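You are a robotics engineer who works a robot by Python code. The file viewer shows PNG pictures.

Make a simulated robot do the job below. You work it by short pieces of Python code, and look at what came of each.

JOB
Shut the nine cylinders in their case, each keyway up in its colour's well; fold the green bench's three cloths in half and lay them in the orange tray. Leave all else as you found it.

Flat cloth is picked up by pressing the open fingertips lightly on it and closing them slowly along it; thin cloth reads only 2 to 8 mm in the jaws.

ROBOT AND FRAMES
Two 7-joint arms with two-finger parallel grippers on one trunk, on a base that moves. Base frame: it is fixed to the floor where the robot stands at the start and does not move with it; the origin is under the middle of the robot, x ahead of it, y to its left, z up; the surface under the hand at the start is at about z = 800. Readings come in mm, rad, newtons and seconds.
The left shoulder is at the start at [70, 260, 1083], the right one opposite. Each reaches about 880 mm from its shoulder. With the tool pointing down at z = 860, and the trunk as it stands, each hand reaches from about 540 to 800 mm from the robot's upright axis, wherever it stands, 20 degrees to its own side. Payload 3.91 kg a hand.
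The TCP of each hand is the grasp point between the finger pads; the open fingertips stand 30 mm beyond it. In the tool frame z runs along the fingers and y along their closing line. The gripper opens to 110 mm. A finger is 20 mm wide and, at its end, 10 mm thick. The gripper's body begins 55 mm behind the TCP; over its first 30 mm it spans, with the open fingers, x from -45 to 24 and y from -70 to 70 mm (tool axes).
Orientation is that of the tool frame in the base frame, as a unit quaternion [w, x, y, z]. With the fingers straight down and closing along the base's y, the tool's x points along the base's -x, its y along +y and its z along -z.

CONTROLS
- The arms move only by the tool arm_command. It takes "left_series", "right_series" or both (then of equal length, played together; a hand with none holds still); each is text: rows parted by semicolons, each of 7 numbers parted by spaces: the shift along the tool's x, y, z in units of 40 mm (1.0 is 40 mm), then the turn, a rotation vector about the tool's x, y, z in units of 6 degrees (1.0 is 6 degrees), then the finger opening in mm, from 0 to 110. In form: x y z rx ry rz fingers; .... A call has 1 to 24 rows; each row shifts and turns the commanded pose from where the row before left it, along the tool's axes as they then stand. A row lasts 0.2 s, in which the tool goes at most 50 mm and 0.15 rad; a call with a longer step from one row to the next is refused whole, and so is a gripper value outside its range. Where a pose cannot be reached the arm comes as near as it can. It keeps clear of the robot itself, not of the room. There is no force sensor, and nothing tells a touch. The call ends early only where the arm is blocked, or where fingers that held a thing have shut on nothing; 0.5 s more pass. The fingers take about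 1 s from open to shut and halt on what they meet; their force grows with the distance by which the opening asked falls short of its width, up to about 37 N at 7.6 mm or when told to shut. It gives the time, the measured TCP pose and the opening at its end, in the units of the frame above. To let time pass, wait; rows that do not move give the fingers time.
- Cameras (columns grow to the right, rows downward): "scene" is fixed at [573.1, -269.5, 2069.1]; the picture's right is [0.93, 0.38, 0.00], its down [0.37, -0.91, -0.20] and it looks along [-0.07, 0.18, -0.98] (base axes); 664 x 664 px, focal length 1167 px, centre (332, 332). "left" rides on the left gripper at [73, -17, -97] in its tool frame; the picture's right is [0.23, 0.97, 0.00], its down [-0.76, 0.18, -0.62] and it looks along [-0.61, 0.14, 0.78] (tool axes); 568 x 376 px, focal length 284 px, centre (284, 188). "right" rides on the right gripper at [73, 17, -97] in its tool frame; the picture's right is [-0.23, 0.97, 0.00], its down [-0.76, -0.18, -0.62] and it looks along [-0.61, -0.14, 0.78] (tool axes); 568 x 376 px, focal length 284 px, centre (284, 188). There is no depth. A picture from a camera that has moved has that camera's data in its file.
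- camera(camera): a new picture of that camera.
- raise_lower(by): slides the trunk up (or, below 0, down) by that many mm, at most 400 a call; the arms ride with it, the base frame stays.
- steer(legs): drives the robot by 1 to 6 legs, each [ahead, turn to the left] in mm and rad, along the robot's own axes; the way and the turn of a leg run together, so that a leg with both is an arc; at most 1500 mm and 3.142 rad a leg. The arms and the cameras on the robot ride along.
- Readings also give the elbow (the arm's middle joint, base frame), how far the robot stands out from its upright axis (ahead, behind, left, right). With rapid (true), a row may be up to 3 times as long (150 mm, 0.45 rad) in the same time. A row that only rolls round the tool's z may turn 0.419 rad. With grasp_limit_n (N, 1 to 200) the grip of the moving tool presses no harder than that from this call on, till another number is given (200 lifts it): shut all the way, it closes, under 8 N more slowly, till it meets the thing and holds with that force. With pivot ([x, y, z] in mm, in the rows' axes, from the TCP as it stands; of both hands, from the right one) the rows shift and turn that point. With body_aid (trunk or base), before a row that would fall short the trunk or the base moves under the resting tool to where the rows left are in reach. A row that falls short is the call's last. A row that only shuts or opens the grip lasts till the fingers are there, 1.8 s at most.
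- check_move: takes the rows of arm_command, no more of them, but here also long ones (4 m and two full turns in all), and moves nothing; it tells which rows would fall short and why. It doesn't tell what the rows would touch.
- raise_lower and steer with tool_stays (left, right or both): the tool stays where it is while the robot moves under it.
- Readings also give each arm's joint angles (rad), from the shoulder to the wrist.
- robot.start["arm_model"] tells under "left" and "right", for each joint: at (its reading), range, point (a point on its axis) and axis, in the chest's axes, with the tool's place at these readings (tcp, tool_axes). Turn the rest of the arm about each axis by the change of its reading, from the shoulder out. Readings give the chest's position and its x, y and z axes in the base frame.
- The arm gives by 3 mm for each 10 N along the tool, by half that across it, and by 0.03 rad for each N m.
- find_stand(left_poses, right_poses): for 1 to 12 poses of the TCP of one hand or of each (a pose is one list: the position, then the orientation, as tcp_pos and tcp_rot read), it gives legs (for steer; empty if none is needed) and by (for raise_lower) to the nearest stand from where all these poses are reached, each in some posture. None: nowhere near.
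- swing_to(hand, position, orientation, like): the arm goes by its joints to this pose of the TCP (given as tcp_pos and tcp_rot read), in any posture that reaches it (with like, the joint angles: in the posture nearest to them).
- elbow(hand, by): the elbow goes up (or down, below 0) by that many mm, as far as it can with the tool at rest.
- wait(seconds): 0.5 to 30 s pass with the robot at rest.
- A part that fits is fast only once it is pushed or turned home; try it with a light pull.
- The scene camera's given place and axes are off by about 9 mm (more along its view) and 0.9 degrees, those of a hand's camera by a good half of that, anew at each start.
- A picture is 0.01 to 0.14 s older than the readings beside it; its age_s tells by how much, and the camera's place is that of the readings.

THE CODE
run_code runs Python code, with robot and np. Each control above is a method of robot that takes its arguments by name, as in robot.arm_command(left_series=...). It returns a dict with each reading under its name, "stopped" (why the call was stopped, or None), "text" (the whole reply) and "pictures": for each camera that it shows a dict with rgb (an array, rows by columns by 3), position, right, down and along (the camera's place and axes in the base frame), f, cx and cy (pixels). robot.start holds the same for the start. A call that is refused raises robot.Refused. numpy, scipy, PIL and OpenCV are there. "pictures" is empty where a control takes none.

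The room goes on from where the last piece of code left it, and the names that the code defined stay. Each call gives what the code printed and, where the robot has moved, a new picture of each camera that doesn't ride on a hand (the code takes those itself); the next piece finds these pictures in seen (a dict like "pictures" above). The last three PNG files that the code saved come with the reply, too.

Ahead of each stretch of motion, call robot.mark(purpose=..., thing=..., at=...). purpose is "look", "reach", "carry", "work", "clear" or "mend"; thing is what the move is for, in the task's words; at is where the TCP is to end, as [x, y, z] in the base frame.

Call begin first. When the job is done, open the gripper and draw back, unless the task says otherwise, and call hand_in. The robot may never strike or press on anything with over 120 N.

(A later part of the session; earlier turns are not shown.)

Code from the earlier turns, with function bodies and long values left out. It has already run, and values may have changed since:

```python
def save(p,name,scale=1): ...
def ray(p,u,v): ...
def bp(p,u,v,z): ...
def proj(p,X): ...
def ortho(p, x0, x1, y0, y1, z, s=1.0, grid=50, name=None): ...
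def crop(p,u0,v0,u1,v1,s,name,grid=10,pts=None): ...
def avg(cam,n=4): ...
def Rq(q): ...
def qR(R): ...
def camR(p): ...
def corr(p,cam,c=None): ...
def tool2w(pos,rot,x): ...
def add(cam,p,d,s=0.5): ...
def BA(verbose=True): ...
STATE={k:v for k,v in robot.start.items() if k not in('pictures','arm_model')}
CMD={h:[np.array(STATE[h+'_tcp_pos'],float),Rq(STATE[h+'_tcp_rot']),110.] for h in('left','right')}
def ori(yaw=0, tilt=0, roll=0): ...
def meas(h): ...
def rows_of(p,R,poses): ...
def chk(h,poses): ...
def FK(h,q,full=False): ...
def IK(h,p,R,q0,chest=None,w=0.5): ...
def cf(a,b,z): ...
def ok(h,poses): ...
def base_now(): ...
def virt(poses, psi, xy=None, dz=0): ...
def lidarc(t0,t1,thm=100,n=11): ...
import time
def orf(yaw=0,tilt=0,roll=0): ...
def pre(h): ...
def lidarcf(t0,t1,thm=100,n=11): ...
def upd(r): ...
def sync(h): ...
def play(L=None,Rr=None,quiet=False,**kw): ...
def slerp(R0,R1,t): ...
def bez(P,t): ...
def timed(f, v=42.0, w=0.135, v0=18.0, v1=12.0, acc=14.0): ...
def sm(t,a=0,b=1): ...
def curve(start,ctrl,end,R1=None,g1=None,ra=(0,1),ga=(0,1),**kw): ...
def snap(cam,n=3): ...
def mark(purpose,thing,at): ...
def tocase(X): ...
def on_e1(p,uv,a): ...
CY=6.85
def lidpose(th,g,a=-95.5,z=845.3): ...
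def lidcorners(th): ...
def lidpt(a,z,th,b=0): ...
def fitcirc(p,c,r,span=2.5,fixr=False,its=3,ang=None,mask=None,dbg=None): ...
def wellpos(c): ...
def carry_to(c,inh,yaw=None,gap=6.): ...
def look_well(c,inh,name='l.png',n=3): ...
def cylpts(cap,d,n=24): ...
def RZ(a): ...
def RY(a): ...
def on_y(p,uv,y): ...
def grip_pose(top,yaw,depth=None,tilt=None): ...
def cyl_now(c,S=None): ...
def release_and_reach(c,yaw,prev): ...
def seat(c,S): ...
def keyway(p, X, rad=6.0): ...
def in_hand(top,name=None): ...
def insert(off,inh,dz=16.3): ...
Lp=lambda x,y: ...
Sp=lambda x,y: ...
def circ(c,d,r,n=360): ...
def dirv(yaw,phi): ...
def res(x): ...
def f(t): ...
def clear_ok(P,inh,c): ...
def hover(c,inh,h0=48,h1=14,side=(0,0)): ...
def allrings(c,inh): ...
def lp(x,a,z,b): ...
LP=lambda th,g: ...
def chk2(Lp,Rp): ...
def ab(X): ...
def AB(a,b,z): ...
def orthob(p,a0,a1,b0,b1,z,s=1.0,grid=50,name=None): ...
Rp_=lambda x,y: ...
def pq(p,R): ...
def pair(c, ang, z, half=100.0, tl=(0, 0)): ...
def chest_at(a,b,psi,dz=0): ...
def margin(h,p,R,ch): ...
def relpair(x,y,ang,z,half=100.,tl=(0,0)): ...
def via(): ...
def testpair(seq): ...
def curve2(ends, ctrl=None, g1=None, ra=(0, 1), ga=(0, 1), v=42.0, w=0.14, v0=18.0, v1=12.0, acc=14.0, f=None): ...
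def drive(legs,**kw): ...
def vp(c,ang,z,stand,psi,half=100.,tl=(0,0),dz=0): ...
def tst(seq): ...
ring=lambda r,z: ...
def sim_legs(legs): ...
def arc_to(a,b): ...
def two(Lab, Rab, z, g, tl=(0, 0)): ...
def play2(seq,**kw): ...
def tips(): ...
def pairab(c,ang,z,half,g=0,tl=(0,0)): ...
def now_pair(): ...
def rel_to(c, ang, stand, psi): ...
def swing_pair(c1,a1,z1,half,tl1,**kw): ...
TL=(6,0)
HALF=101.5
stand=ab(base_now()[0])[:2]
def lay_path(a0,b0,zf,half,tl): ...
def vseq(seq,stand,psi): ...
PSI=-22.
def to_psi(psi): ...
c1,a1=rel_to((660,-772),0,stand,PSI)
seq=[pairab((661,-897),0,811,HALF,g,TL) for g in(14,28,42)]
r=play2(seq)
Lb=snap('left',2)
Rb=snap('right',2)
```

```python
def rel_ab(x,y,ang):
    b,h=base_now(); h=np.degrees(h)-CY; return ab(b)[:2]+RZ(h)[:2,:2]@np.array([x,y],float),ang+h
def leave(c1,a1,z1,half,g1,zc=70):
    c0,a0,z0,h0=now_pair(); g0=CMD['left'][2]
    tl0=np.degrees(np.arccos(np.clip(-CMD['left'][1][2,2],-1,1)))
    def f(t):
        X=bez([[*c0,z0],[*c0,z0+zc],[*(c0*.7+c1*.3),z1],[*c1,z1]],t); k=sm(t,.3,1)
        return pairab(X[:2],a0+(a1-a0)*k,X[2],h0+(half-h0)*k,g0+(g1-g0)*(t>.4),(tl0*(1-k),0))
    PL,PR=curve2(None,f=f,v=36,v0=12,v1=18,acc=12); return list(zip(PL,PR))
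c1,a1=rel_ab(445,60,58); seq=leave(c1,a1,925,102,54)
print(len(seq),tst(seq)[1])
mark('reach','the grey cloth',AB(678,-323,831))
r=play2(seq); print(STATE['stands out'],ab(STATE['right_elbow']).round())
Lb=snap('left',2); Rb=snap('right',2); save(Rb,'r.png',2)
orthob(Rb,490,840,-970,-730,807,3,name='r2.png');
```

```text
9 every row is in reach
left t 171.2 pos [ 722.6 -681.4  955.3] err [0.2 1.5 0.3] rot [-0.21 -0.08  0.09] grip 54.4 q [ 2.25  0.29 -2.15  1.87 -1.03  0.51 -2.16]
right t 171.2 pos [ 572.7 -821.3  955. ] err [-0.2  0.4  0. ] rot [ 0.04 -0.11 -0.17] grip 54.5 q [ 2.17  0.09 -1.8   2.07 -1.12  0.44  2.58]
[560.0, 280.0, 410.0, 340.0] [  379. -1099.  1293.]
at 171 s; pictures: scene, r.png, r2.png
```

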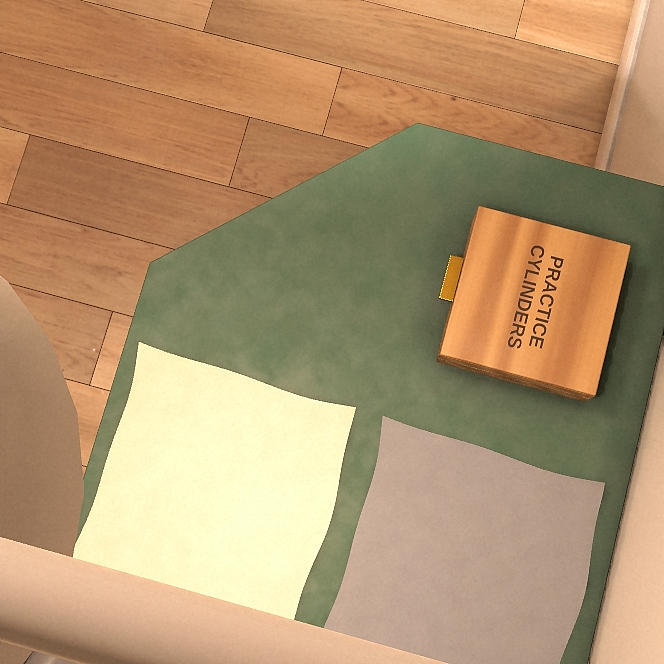

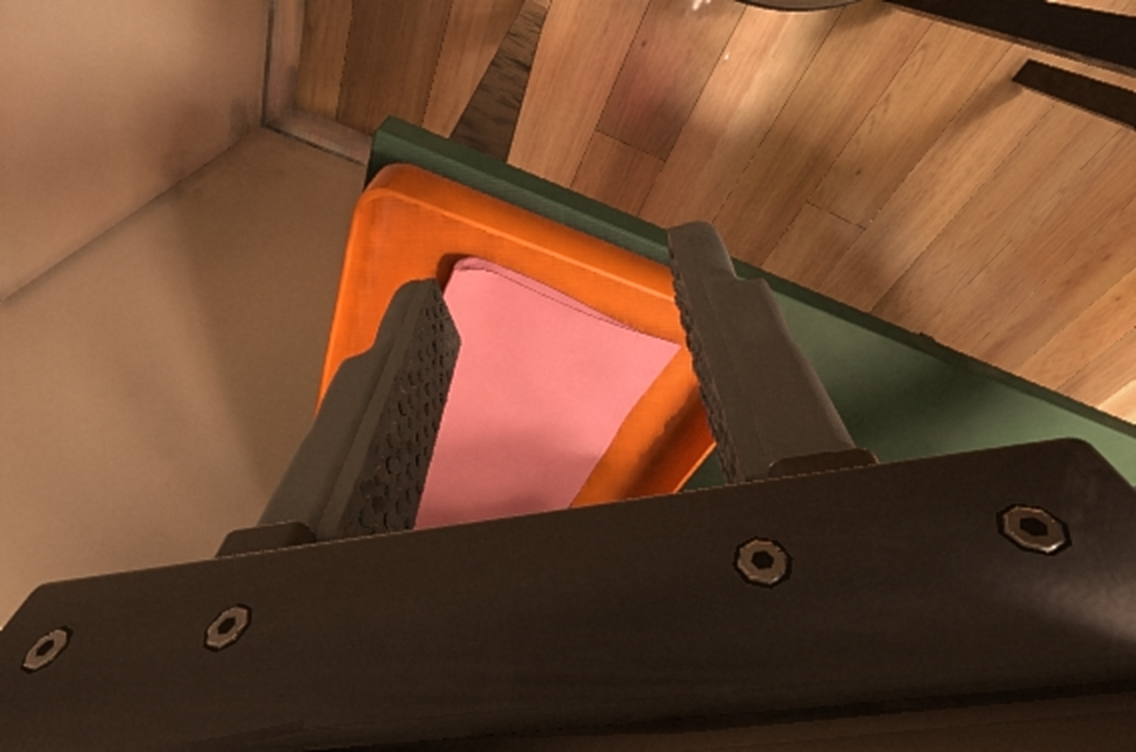

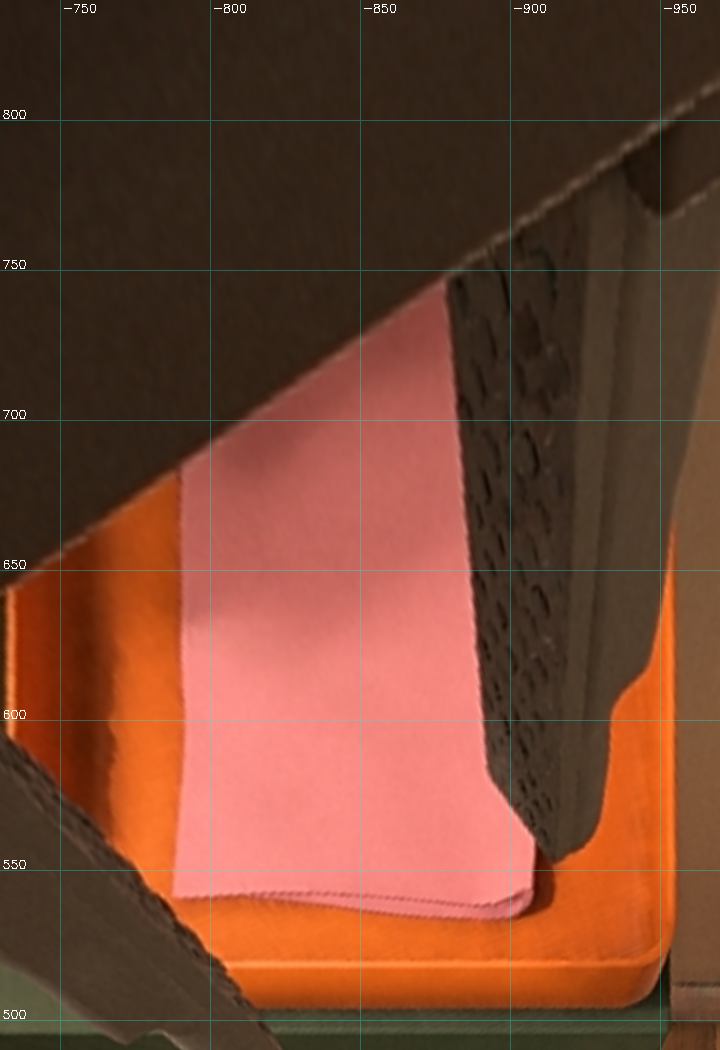

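```python
l1=arc_to(210,-741); legs=[l1,[0,to_psi(31.5)-l1[1]]]; sim_legs(legs)
r=drive(legs); print(tips())
Lb=snap('left',2); Rb=snap('right',2)
orthob(Lb,480,850,-480,-150,801,2.6,name='l.png'); orthob(Rb,480,850,-520,-150,801,2.6,name='r.png');
```

```text
gap 315.0 gap 44.0 gap 65.0 end [ 210.  -741.    31.5] min a 120.0
base [ 138. -725.] heading(bench) -19.3 stopped stopped in leg 1: the robot was blocked (the scanner: something stands in the base's way); the commanded pose is now the measured one t 173.9
{'left': [659.3, -749.5, 925.2], 'right': [499.3, -876.9, 925.3]}
at 174 s; pictures: scene, l.png, r.png
```

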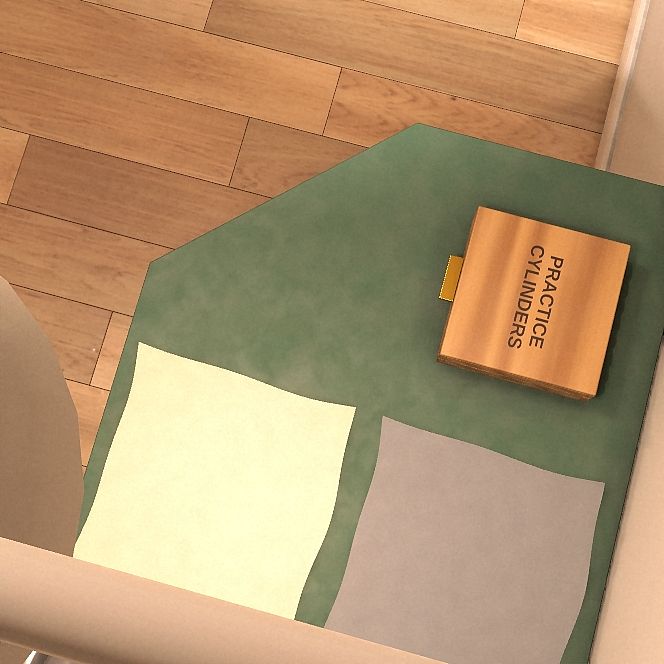

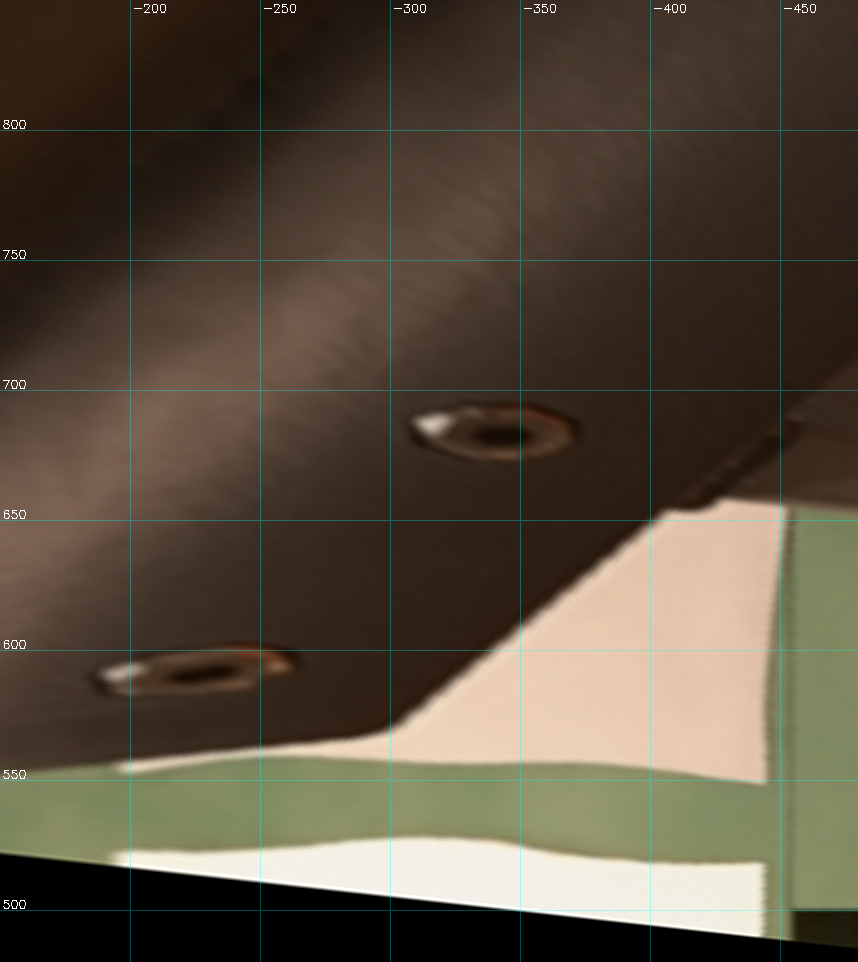

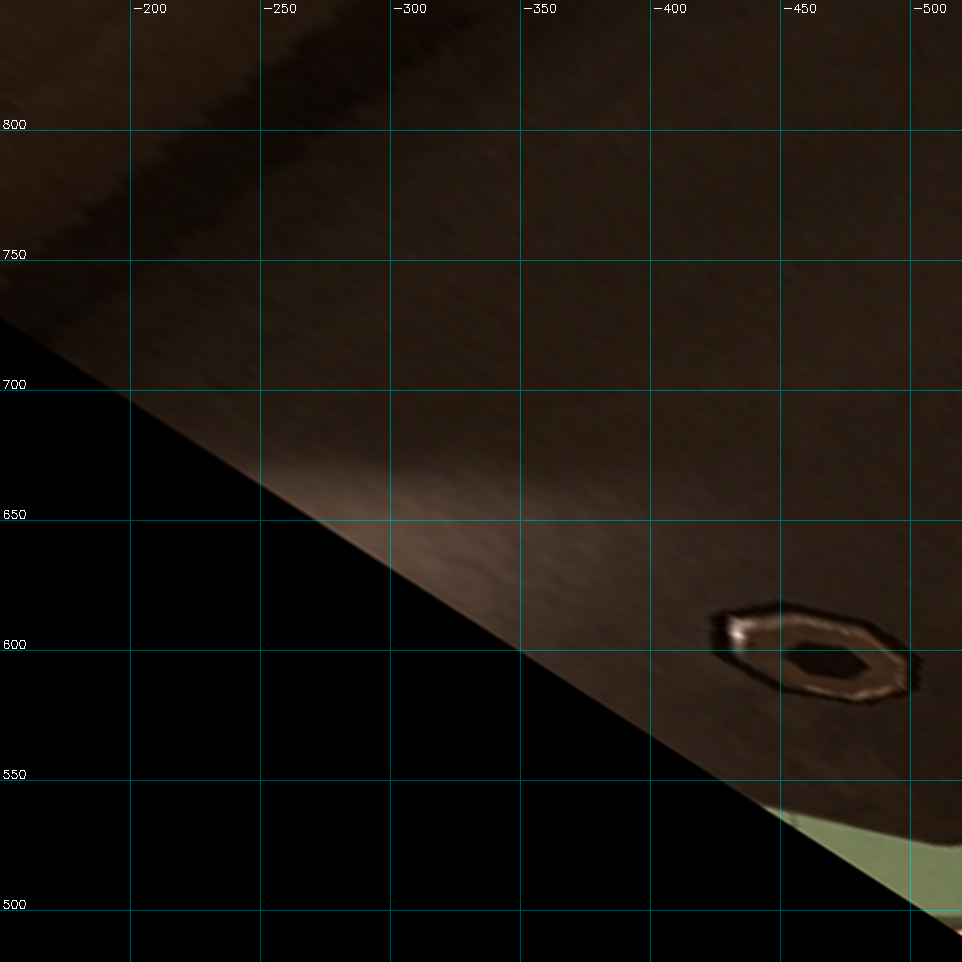

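```python
stand=ab(base_now()[0])[:2]; print(stand)
GK=((679,-226),(676,-423))
t=time.time()
for dz in(0,-50):
  for tl in((0,0),(8,8),(12,12),(12,6),(16,16)):
    print(dz,tl,[(psi,tst([virt(two(*GK,z,50,tl),psi+CY,AB(*stand,0)[:2],dz) for z in(900,800,930)])[0]) for psi in(18,21,24,27,30,33)])
print('tray',[(psi,tst(vseq([pairab((660,-779),0,952,HALF,0,TL)]+lay_path(661,-779,807,HALF,TL)[::3],stand,psi))[0]) for psi in(-29,-27,-25,-23,-21,-19)])
print(time.time()-t)
```

```text
[ 138.44270503 -724.78578727]
0 (0, 0) [(18, 'b'), (21, 'b'), (24, 'l'), (27, 'l'), (30, 'l'), (33, 'l')]
0 (8, 8) [(18, 'b'), (21, 'O'), (24, 'O'), (27, 'l'), (30, 'l'), (33, 'l')]
0 (12, 12) [(18, 'O'), (21, 'O'), (24, 'O'), (27, 'O'), (30, 'l'), (33, 'l')]
0 (12, 6) [(18, 'r'), (21, 'O'), (24, 'O'), (27, 'O'), (30, 'l'), (33, 'l')]
0 (16, 16) [(18, 'O'), (21, 'O'), (24, 'O'), (27, 'O'), (30, 'l'), (33, 'l')]
-50 (0, 0) [(18, 'b'), (21, 'l'), (24, 'l'), (27, 'l'), (30, 'l'), (33, 'l')]
-50 (8, 8) [(18, 'b'), (21, 'b'), (24, 'l'), (27, 'l'), (30, 'l'), (33, 'l')]
-50 (12, 12) [(18, 'O'), (21, 'O'), (24, 'O'), (27, 'l'), (30, 'l'), (33, 'l')]
-50 (12, 6) [(18, 'b'), (21, 'b'), (24, 'O'), (27, 'l'), (30, 'l'), (33, 'l')]
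-50 (16, 16) [(18, 'O'), (21, 'O'), (24, 'O'), (27, 'l'), (30, 'l'), (33, 'l')]
tray [(-29, 'b'), (-27, 'O'), (-25, 'O'), (-23, 'O'), (-21, 'O'), (-19, 'r')]
9.044691324234009
at 174 s; pictures: scene
```

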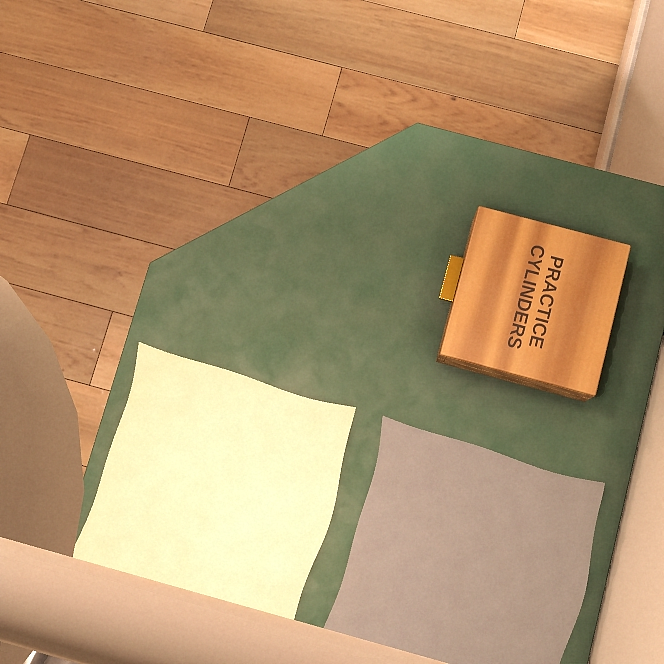

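```python
r=drive([[0,to_psi(23)]]); assert not r['stopped']
GK=((678,-225),(674.5,-427)); TG=(10,8)
zg=lambda z,tl: [z+10*np.sin(np.radians(t)) for t in tl]
def approach(K,tl,ztouch=801.0):
    a=two(*K,zg(ztouch,tl),54,tl)
    PL,PR=curve2({'left':a[0][:2],'right':a[1][:2]},ctrl={h:[CMD[h][0]*.4+.6*(a[i][0]+[0,0,120]),a[i][0]+[0,0,60]] for i,h in enumerate(('left','right'))},ra=(0,.7),v=38,v0=20,v1=5,acc=8)
    return [((l[0],l[1],54),(r[0],r[1],54)) for l,r in zip(PL,PR)]
seq=approach(GK,TG); print(len(seq),tst(seq+[two(*GK,zg(799,TG),0,TG),two(*GK,940,0,TG)])[1])
r=play2(seq); print(tips())
Lb=snap('left'); Rb=snap('right'); save(Lb,'l.png',2); save(Rb,'r.png',2)
```

```text
base [ 140. -718.] heading(bench) 22.9 stopped None t 176.4
11 every row is in reach
left t 179.1 pos [ 700.  -147.4  832.9] err [-0.5  0.3  0.6] rot [-0.   -0.1  -0.09] grip 54.4 q [ 1.84  0.1  -2.44  0.97 -1.08  0.52 -2.65]
right t 179.1 pos [ 720.6 -347.   832.8] err [-0.4  0.7  0.7] rot [ 0.04 -0.01  0.07] grip 54.4 q [ 1.83 -0.23 -2.17  1.04 -0.94  0.52  1.82]
{'left': [677.6, -224.6, 803.4], 'right': [674.1, -426.3, 803.1]}
at 179 s; pictures: scene, l.png, r.png
```

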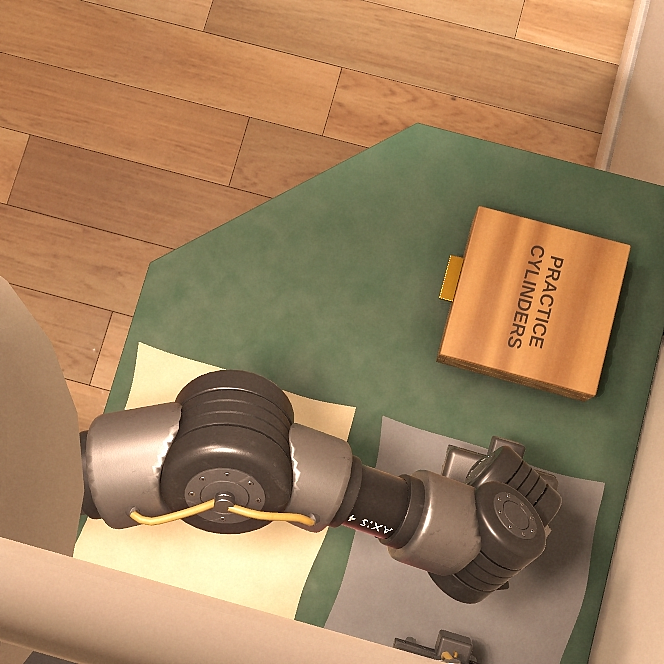

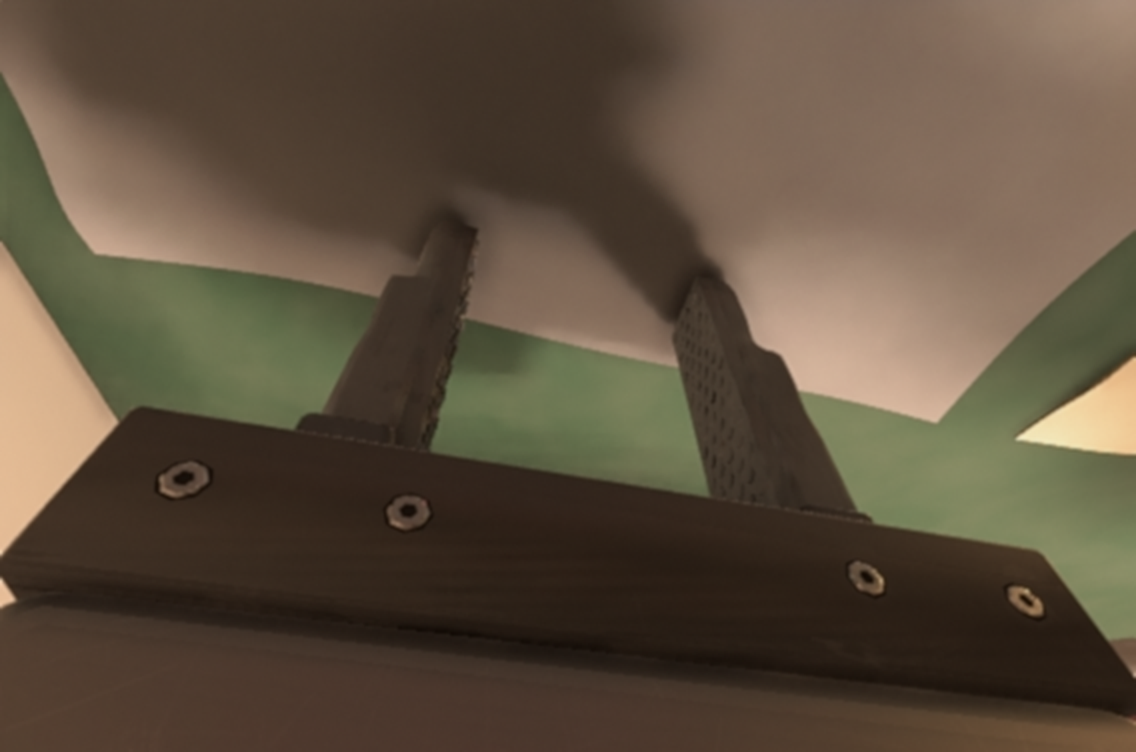

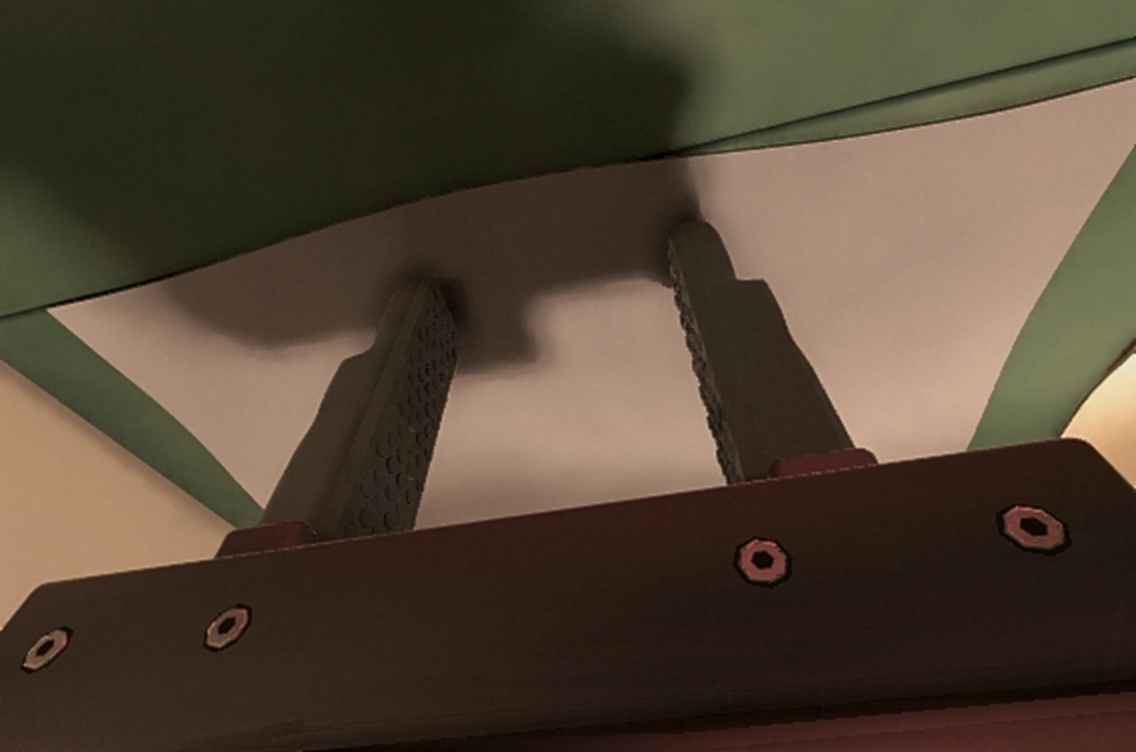

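```python
mark('work','the grey cloth',AB(676,-326,831))
seq=[two(*GK,zg(799.7,TG),g,TG) for g in(54,49,43,37,31,25,19,13,7,0)]
r=play2(seq); print(tips())
Lb=snap('left'); Rb=snap('right'); save(Lb,'l.png',2); save(Rb,'r.png',2)
```

```text
left t 182.9 pos [ 700.5 -148.   832.7] err [-0.  -0.3  1.7] rot [ 0.11 -0.5  -0.04] grip 2.3 q [ 1.84  0.1  -2.43  0.98 -1.07  0.51 -2.65]
right t 182.9 pos [ 720.4 -347.2  832.6] err [-0.6  0.5  1.8] rot [-0.05  0.06  0.24] grip 2.3 q [ 1.83 -0.24 -2.18  1.03 -0.94  0.52  1.82]
{'left': [678.2, -225.3, 803.2], 'right': [673.9, -426.5, 802.9]}
at 183 s; pictures: scene, l.png, r.png
```

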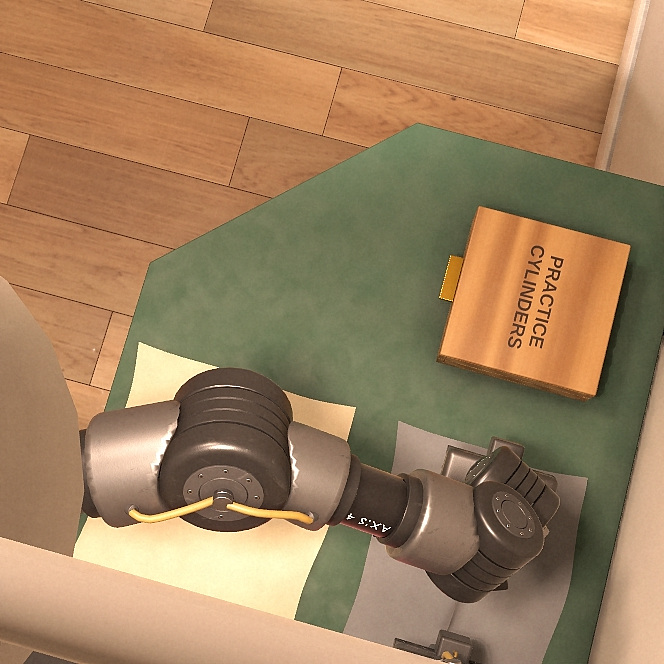

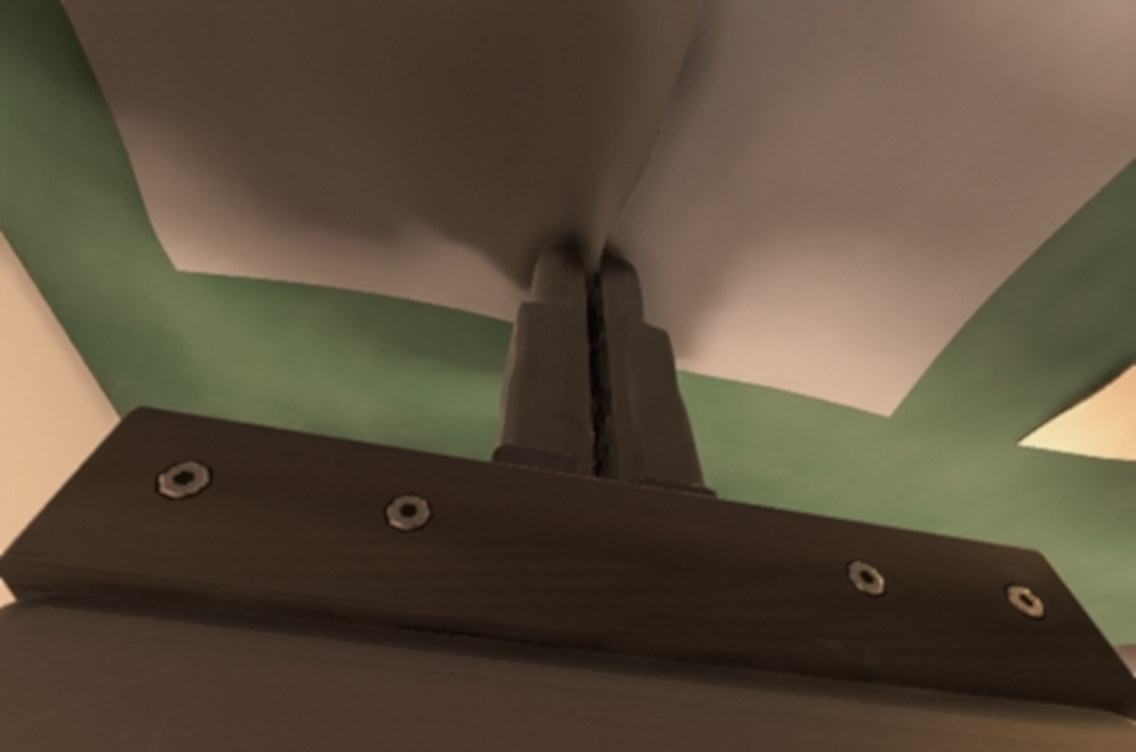

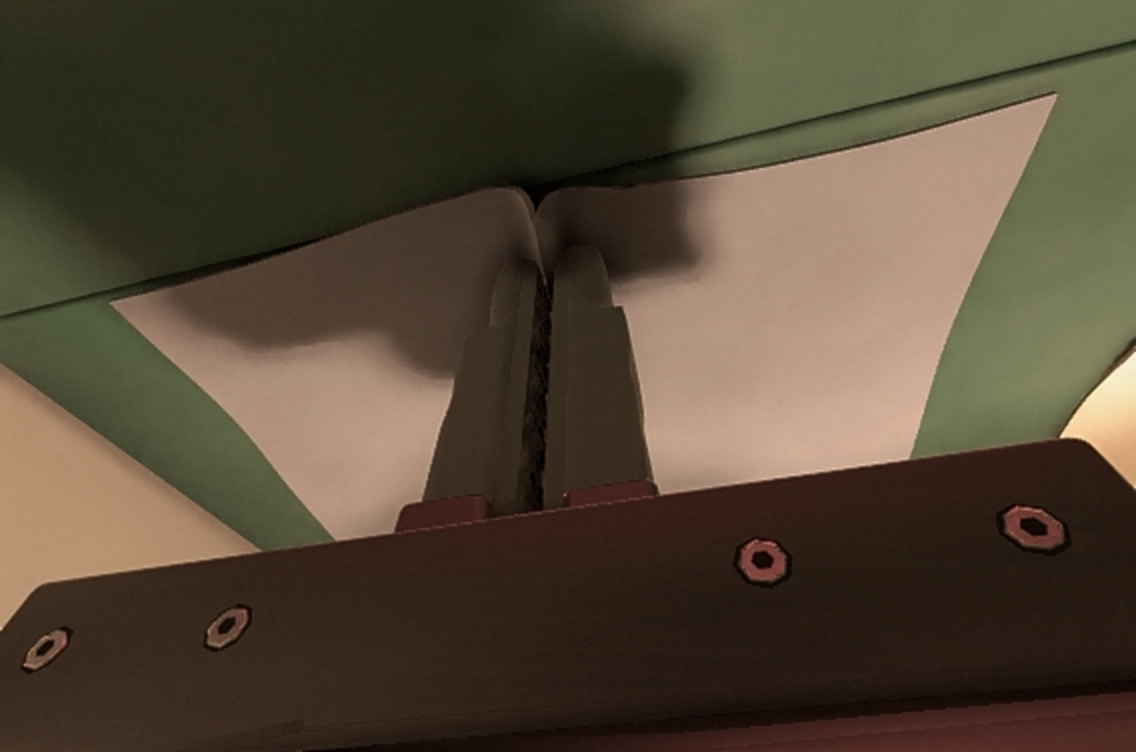

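```python
print('FL',ab(bp(Lb,88,135,801)).round(),'NL',ab(bp(Lb,445,208,801)).round(),'FR',ab(bp(Rb,54.5,150.5,801)).round(),'NR',ab(bp(Rb,529,46.5,801)).round())
def lift_swing(K,tl0,c1,a1,tl1,half):
    seq=[two(*K,zg(z,tl0),0,tl0) for z in(803,810,822,838,856,874,891,906,918)]
    d=np.array(K[0],float)-K[1]; c0=(np.array(K[0],float)+K[1])/2; a0=np.degrees(np.arctan2(d[1],d[0])); h0=np.linalg.norm(d)/2
    def f(t):
        tl=tuple(x+(y-x)*t for x,y in zip(tl0,tl1))
        return pairab(c0+(c1-c0)*t,a0+(a1-a0)*t,919+(953-919)*(1-(1-min(1,t*2))**2),h0+(half-h0)*sm(t,0,.3),0,tl)
    PL,PR=curve2(None,f=f,v=24,w=.11,v0=14,v1=8,acc=6); return seq,list(zip(PL,PR))
stand2=np.array([138.,-724]); HALF=100.5
for TL in((10,6),(9,4),(8,2)):
    print(TL,[(psi,tst([pairab(*rel_to((660,-774),0,stand2,psi),952,HALF,0,TL)]+vseq(lay_path(661,-779,807,HALF,TL)[::3],stand2,psi))[0]) for psi in(-28,-26,-24,-22,-20)])
```

```text
FL [ 786. -201.  801.] NL [ 570. -195.  801.] FR [ 781. -449.  801.] NR [ 570. -445.  801.]
(10, 6) [(-28, 'O'), (-26, 'O'), (-24, 'r'), (-22, 'r'), (-20, 'r')]
(9, 4) [(-28, 'O'), (-26, 'O'), (-24, 'O'), (-22, 'r'), (-20, 'r')]
(8, 2) [(-28, 'b'), (-26, 'O'), (-24, 'O'), (-22, 'O'), (-20, 'r')]
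at 183 s; pictures: scene
```

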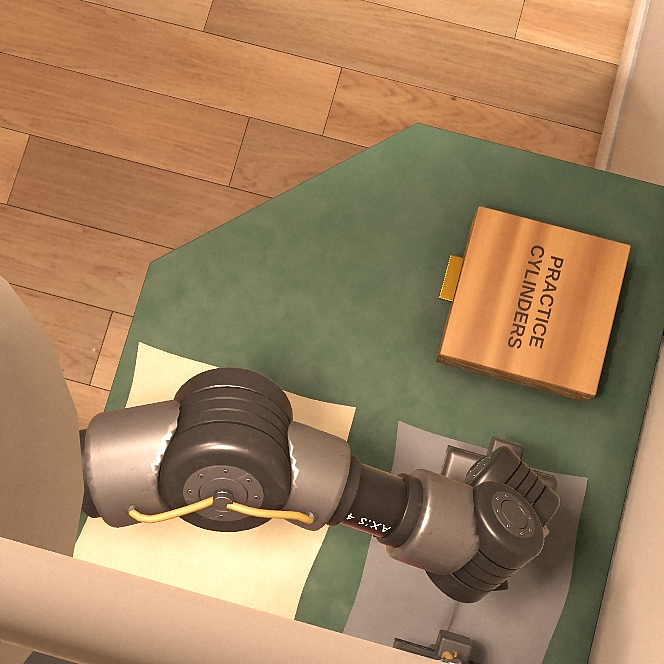

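```python
TL=(8,2.5); PSI=-25.3; HALF=100.7
c1,a1=rel_to((660,-774),0,stand2,PSI); s1,s2=lift_swing(GK,TG,c1,a1,TL,HALF); print(len(s1),len(s2),tst(s1+s2)[1])
mark('work','the grey cloth',AB(676,-326,948))
r=play2(s1); assert not r['stopped'] and min(STATE['left_grip_width'],STATE['right_grip_width'])>1
mark('carry','the grey cloth',AB(660,-897,845))
r=play2(s2); assert not r['stopped'] and min(STATE['left_grip_width'],STATE['right_grip_width'])>1
r=drive([[0,to_psi(PSI)]]); print(tips(),STATE['left_grip_width'],STATE['right_grip_width'])
Lb=snap('left',1); Rb=snap('right',1); save(Lb,'l.png',2); save(Rb,'r.png',2)
```

```text
9 12 every row is in reach
left t 185.3 pos [ 700.6 -147.2  949.3] err [0.1 0.5 0. ] rot [-0.07 -0.34 -0.11] grip 2.3 q [ 2.03  0.05 -2.49  0.93 -1.19  0.72 -2.75]
right t 185.3 pos [ 721.  -346.4  948.9] err [-0.   1.3 -0.2] rot [-0.05  0.22  0.25] grip 2.3 q [ 2.04 -0.24 -2.15  1.01 -1.03  0.73  1.79]
left t 188.4 pos [ 618.7 -217.2  982.3] err [-0.5  0.2 -0.4] rot [-0.02  0.23 -0.05] grip 2.3 q [ 2.31  0.3  -2.36  1.65 -1.01  0.52 -3.02]
right t 188.4 pos [ 505.7 -379.5  982.6] err [ 0.1  0.7 -0.4] rot [-0.04  0.28  0.35] grip 2.3 q [ 2.17 -0.32 -1.7   1.5  -1.26  0.55  3.  ]
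base [ 139. -718.] heading(bench) -19.2 stopped stopped in leg 1: the robot was blocked (the scanner: something stands in the base's way); the commanded pose is now the measured one t 195.1
{'left': [765.1, -699.5, 952.5], 'right': [565.6, -721.2, 952.7]} 2.3 2.3
at 195 s; pictures: scene, l.png, r.png
```

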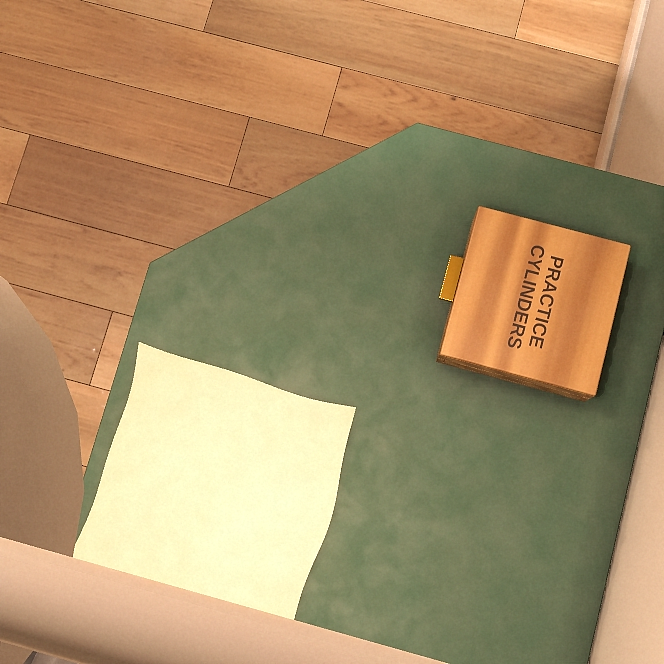

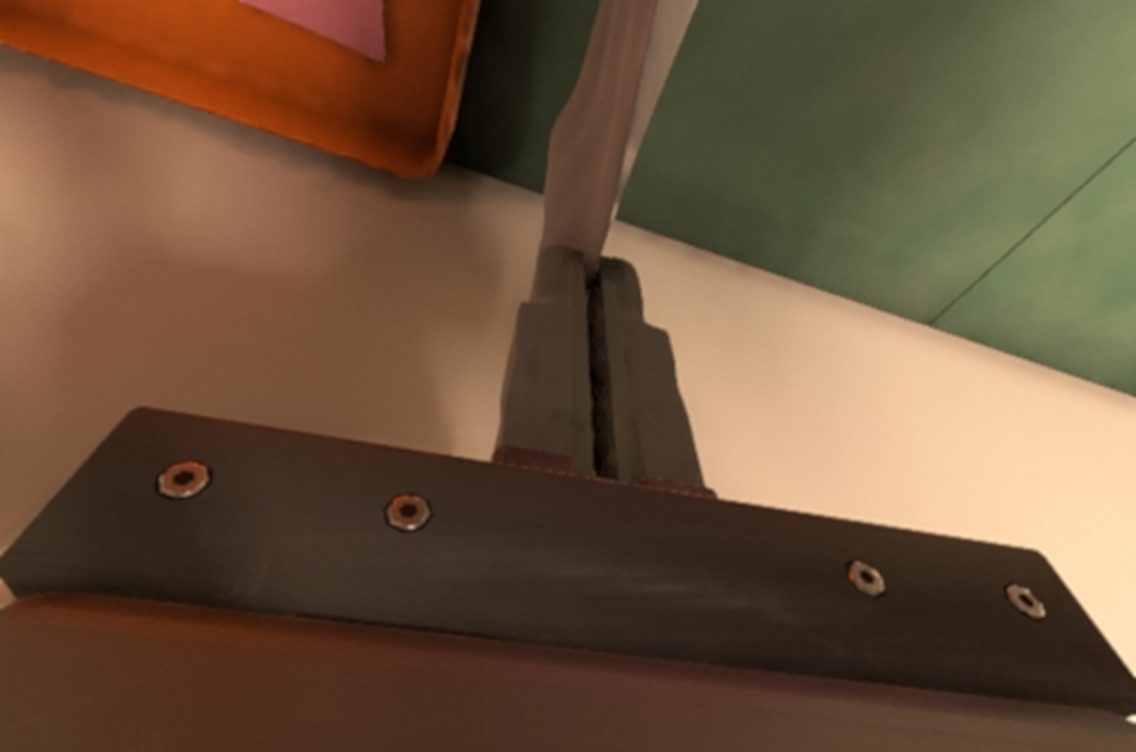

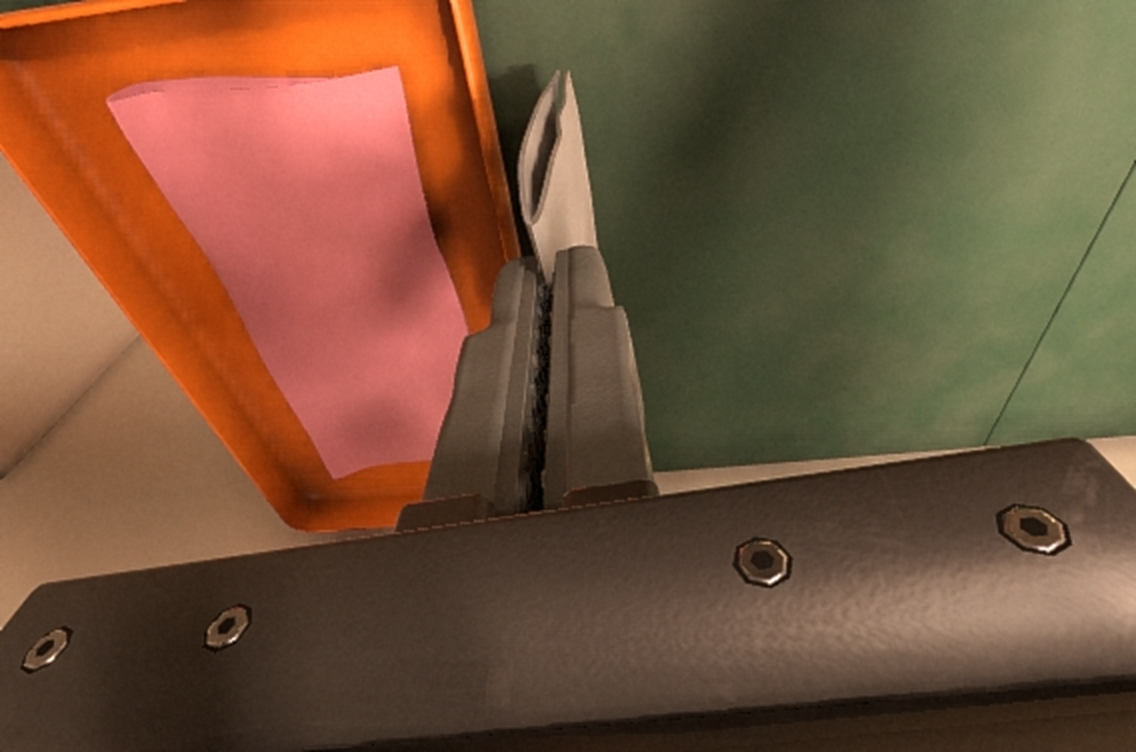

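```python
def lay_path(a0,b0,zf,half,tl,ang=0):
    return [pairab((a0,b0-db),ang,zf+dz,half,0,tl) for db,dz in((-3,136),(-2,122),(1,112),(8,106),(20,98),(34,87),(48,74),(62,60),(76,46),(90,32),(102,20),(112,11),(118,7))]
def over_tray(a0,b0,half,tl,ang):
    c0,an0,z0,h0=now_pair(); tl0=[np.degrees(np.arccos(np.clip(-CMD[h][1][2,2],-1,1))) for h in('left','right')]
    def f(t): return pairab(c0+(np.array([a0,b0+3])-c0)*t,an0+(ang-an0)*t,z0+(951-z0)*t,h0+(half-h0)*t,0,tuple(x+(y-x)*t for x,y in zip(tl0,tl)))
    PL,PR=curve2(None,f=f,v=18,w=.1,v0=8,v1=6,acc=5); return list(zip(PL,PR))
for tl in((8,2),(8,0),(6,-2)):
    print(tl,[((a0,ang),tst(over_tray(a0,-779,HALF,tl,ang)+lay_path(a0,-779,807,HALF,tl,ang))[0]) for a0 in(662,668) for ang in(0,2,4)])
orthob(Rb,490,840,-970,-730,807,3,name='r2.png');
```

```text
(8, 2) [((662, 0), 'r'), ((662, 2), 'r'), ((662, 4), 'O'), ((668, 0), 'r'), ((668, 2), 'O'), ((668, 4), 'O')]
(8, 0) [((662, 0), 'r'), ((662, 2), 'O'), ((662, 4), 'O'), ((668, 0), 'O'), ((668, 2), 'O'), ((668, 4), 'O')]
(6, -2) [((662, 0), 'O'), ((662, 2), 'O'), ((662, 4), 'O'), ((668, 0), 'O'), ((668, 2), 'O'), ((668, 4), 'O')]
at 195 s; pictures: scene, r2.png
```

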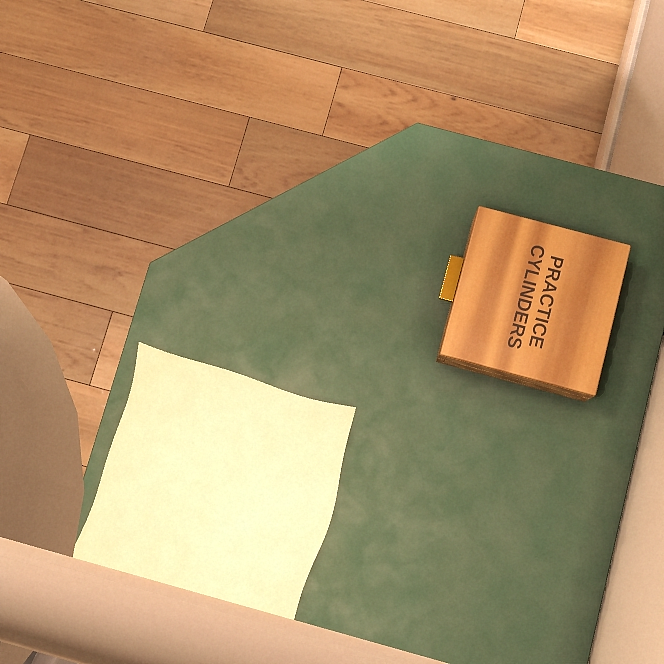

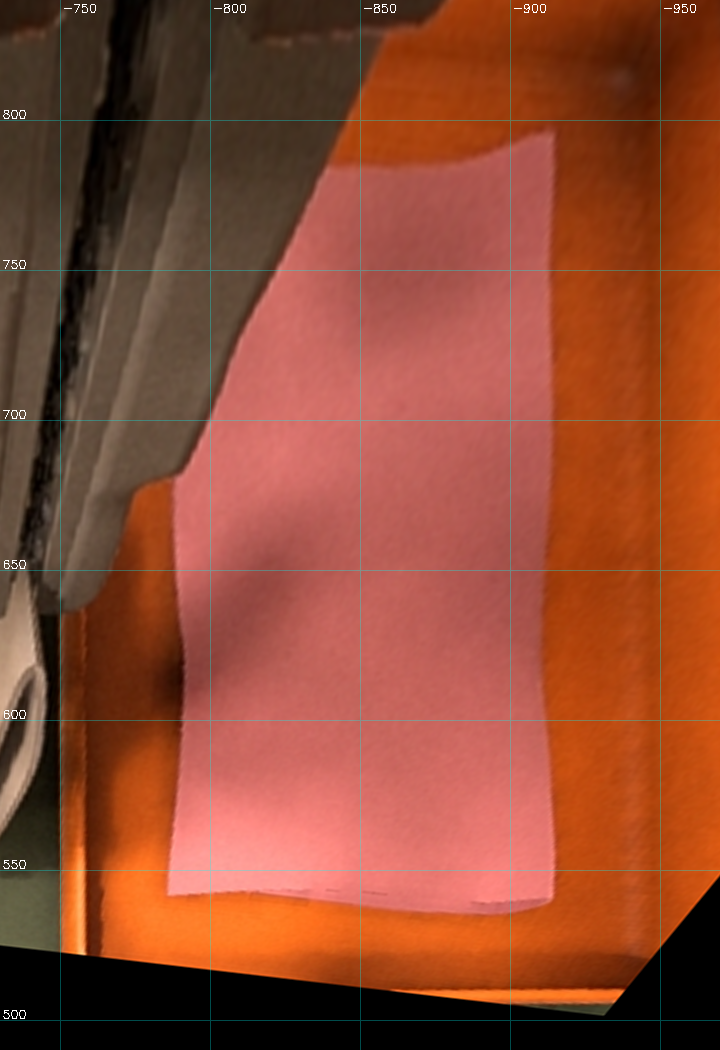

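```python
def lay_path(a0,b0,zf,half,tl,ang=0):
    return [pairab((a0,b0-db),ang,zf+dz,half,0,tl) for db,dz in((-2,134),(-1,121),(1,111),(7,105),(17,97),(29,86),(42,74),(55,61),(68,48),(81,35),(93,23),(103,14),(109,10))]
TL=(7,-1); A0=664; B0=-792
s1=over_tray(A0,B0,HALF,TL,.5); s2=lay_path(A0,B0,807,HALF,TL,.5); print(len(s1),tst(s1+s2)[1])
r=play2(s1+s2); print(tips())
Lb=snap('left',2); Rb=snap('right',2); save(Lb,'l.png',2); save(Rb,'r.png',2)
```

```text
8 every row is in reach
left t 200.1 pos [ 862.3 -803.3  846.7] err [-0.7 -0.3 -0.1] rot [-0.08 -0.36 -0.  ] grip 2.3 q [ 1.95 -0.21 -2.47  1.1  -0.81  0.61 -2.94]
right t 200.1 pos [ 667.4 -827.8  846.6] err [ 0.   0.4 -0.4] rot [-0.17  0.02 -0.01] grip 2.3 q [ 1.86  0.07 -1.87  1.81 -1.24  0.23  2.96]
{'left': [764.2, -900.4, 816.9], 'right': [563.4, -901.6, 816.6]}
at 200 s; pictures: scene, l.png, r.png
```

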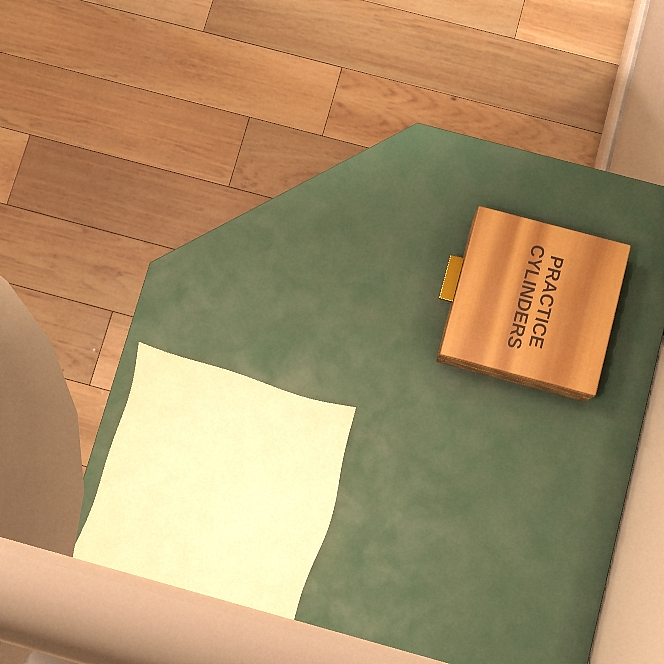

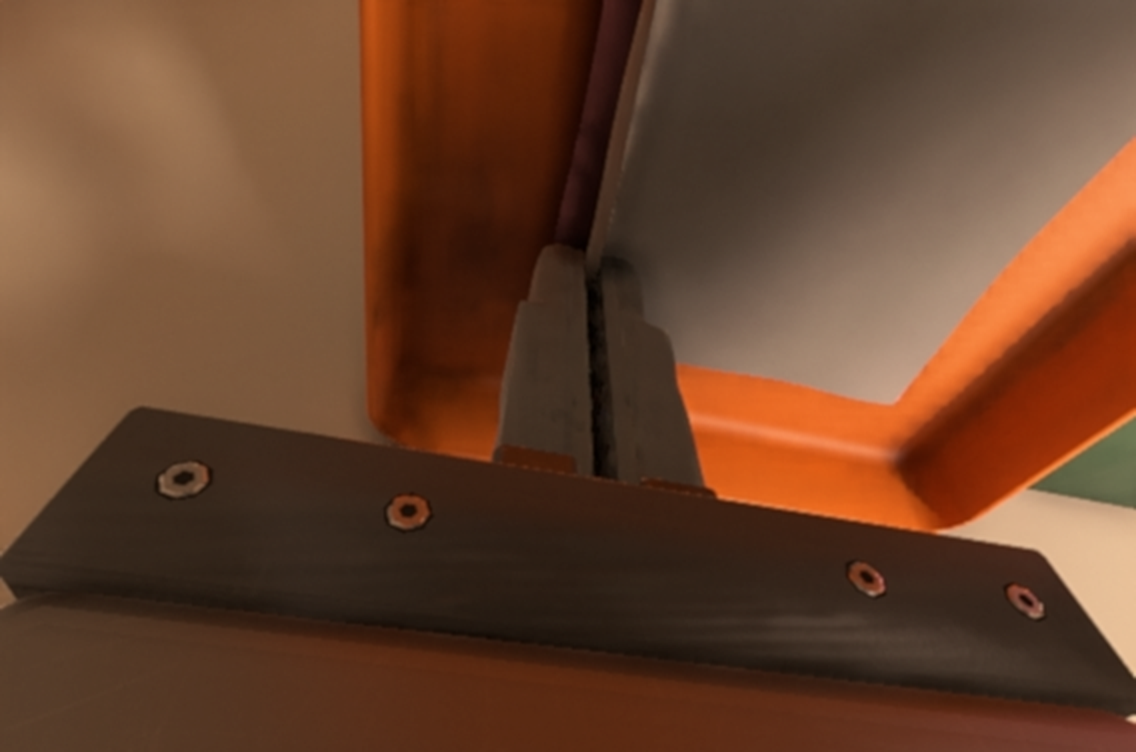

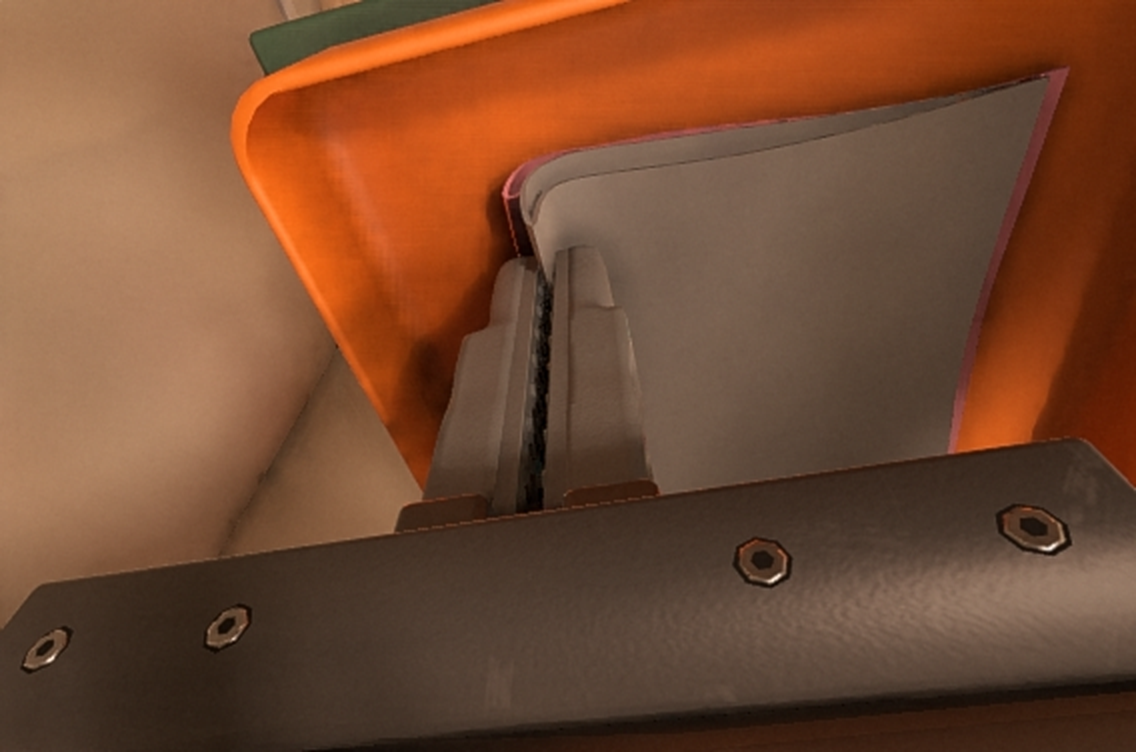

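```python
mark('clear','the grey cloth',AB(664,-890,950))
r=play2([pairab((A0,B0-109),.5,817,HALF,g,TL) for g in(14,27,40)])
Lb=snap('left',2); Rb=snap('right',2); save(Lb,'l.png',2); save(Rb,'r.png',2)
S=snap('scene',4); orthob(S,230,560,-470,-160,801,3,name='s.png')
YK=((394,-217),(392.5,-418)); stand=ab(base_now()[0])[:2]
print([(psi,tst([pairab(*rel_ab(450,100,50),925,100.5,54)]+[virt(two(*YK,z,50),psi+CY,AB(*stand,0)[:2]) for z in(925,800,930)])[0]) for psi in(30,34,38,42,46,50)])
```

```text
left t 201.5 pos [ 862.6 -802.4  847. ] err [-0.4  0.6  0.2] rot [-0.08 -0.36 -0.  ] grip 40.3 q [ 1.95 -0.21 -2.47  1.11 -0.81  0.61 -2.94]
right t 201.5 pos [ 668.  -828.3  846.5] err [ 0.6 -0.1 -0.5] rot [-0.17  0.02 -0.01] grip 40.3 q [ 1.86  0.07 -1.87  1.8  -1.24  0.23  2.96]
[(30, 'O'), (34, 'O'), (38, 'O'), (42, 'O'), (46, 'O'), (50, 'O')]
at 202 s; pictures: scene, l.png, r.png, s.png
```

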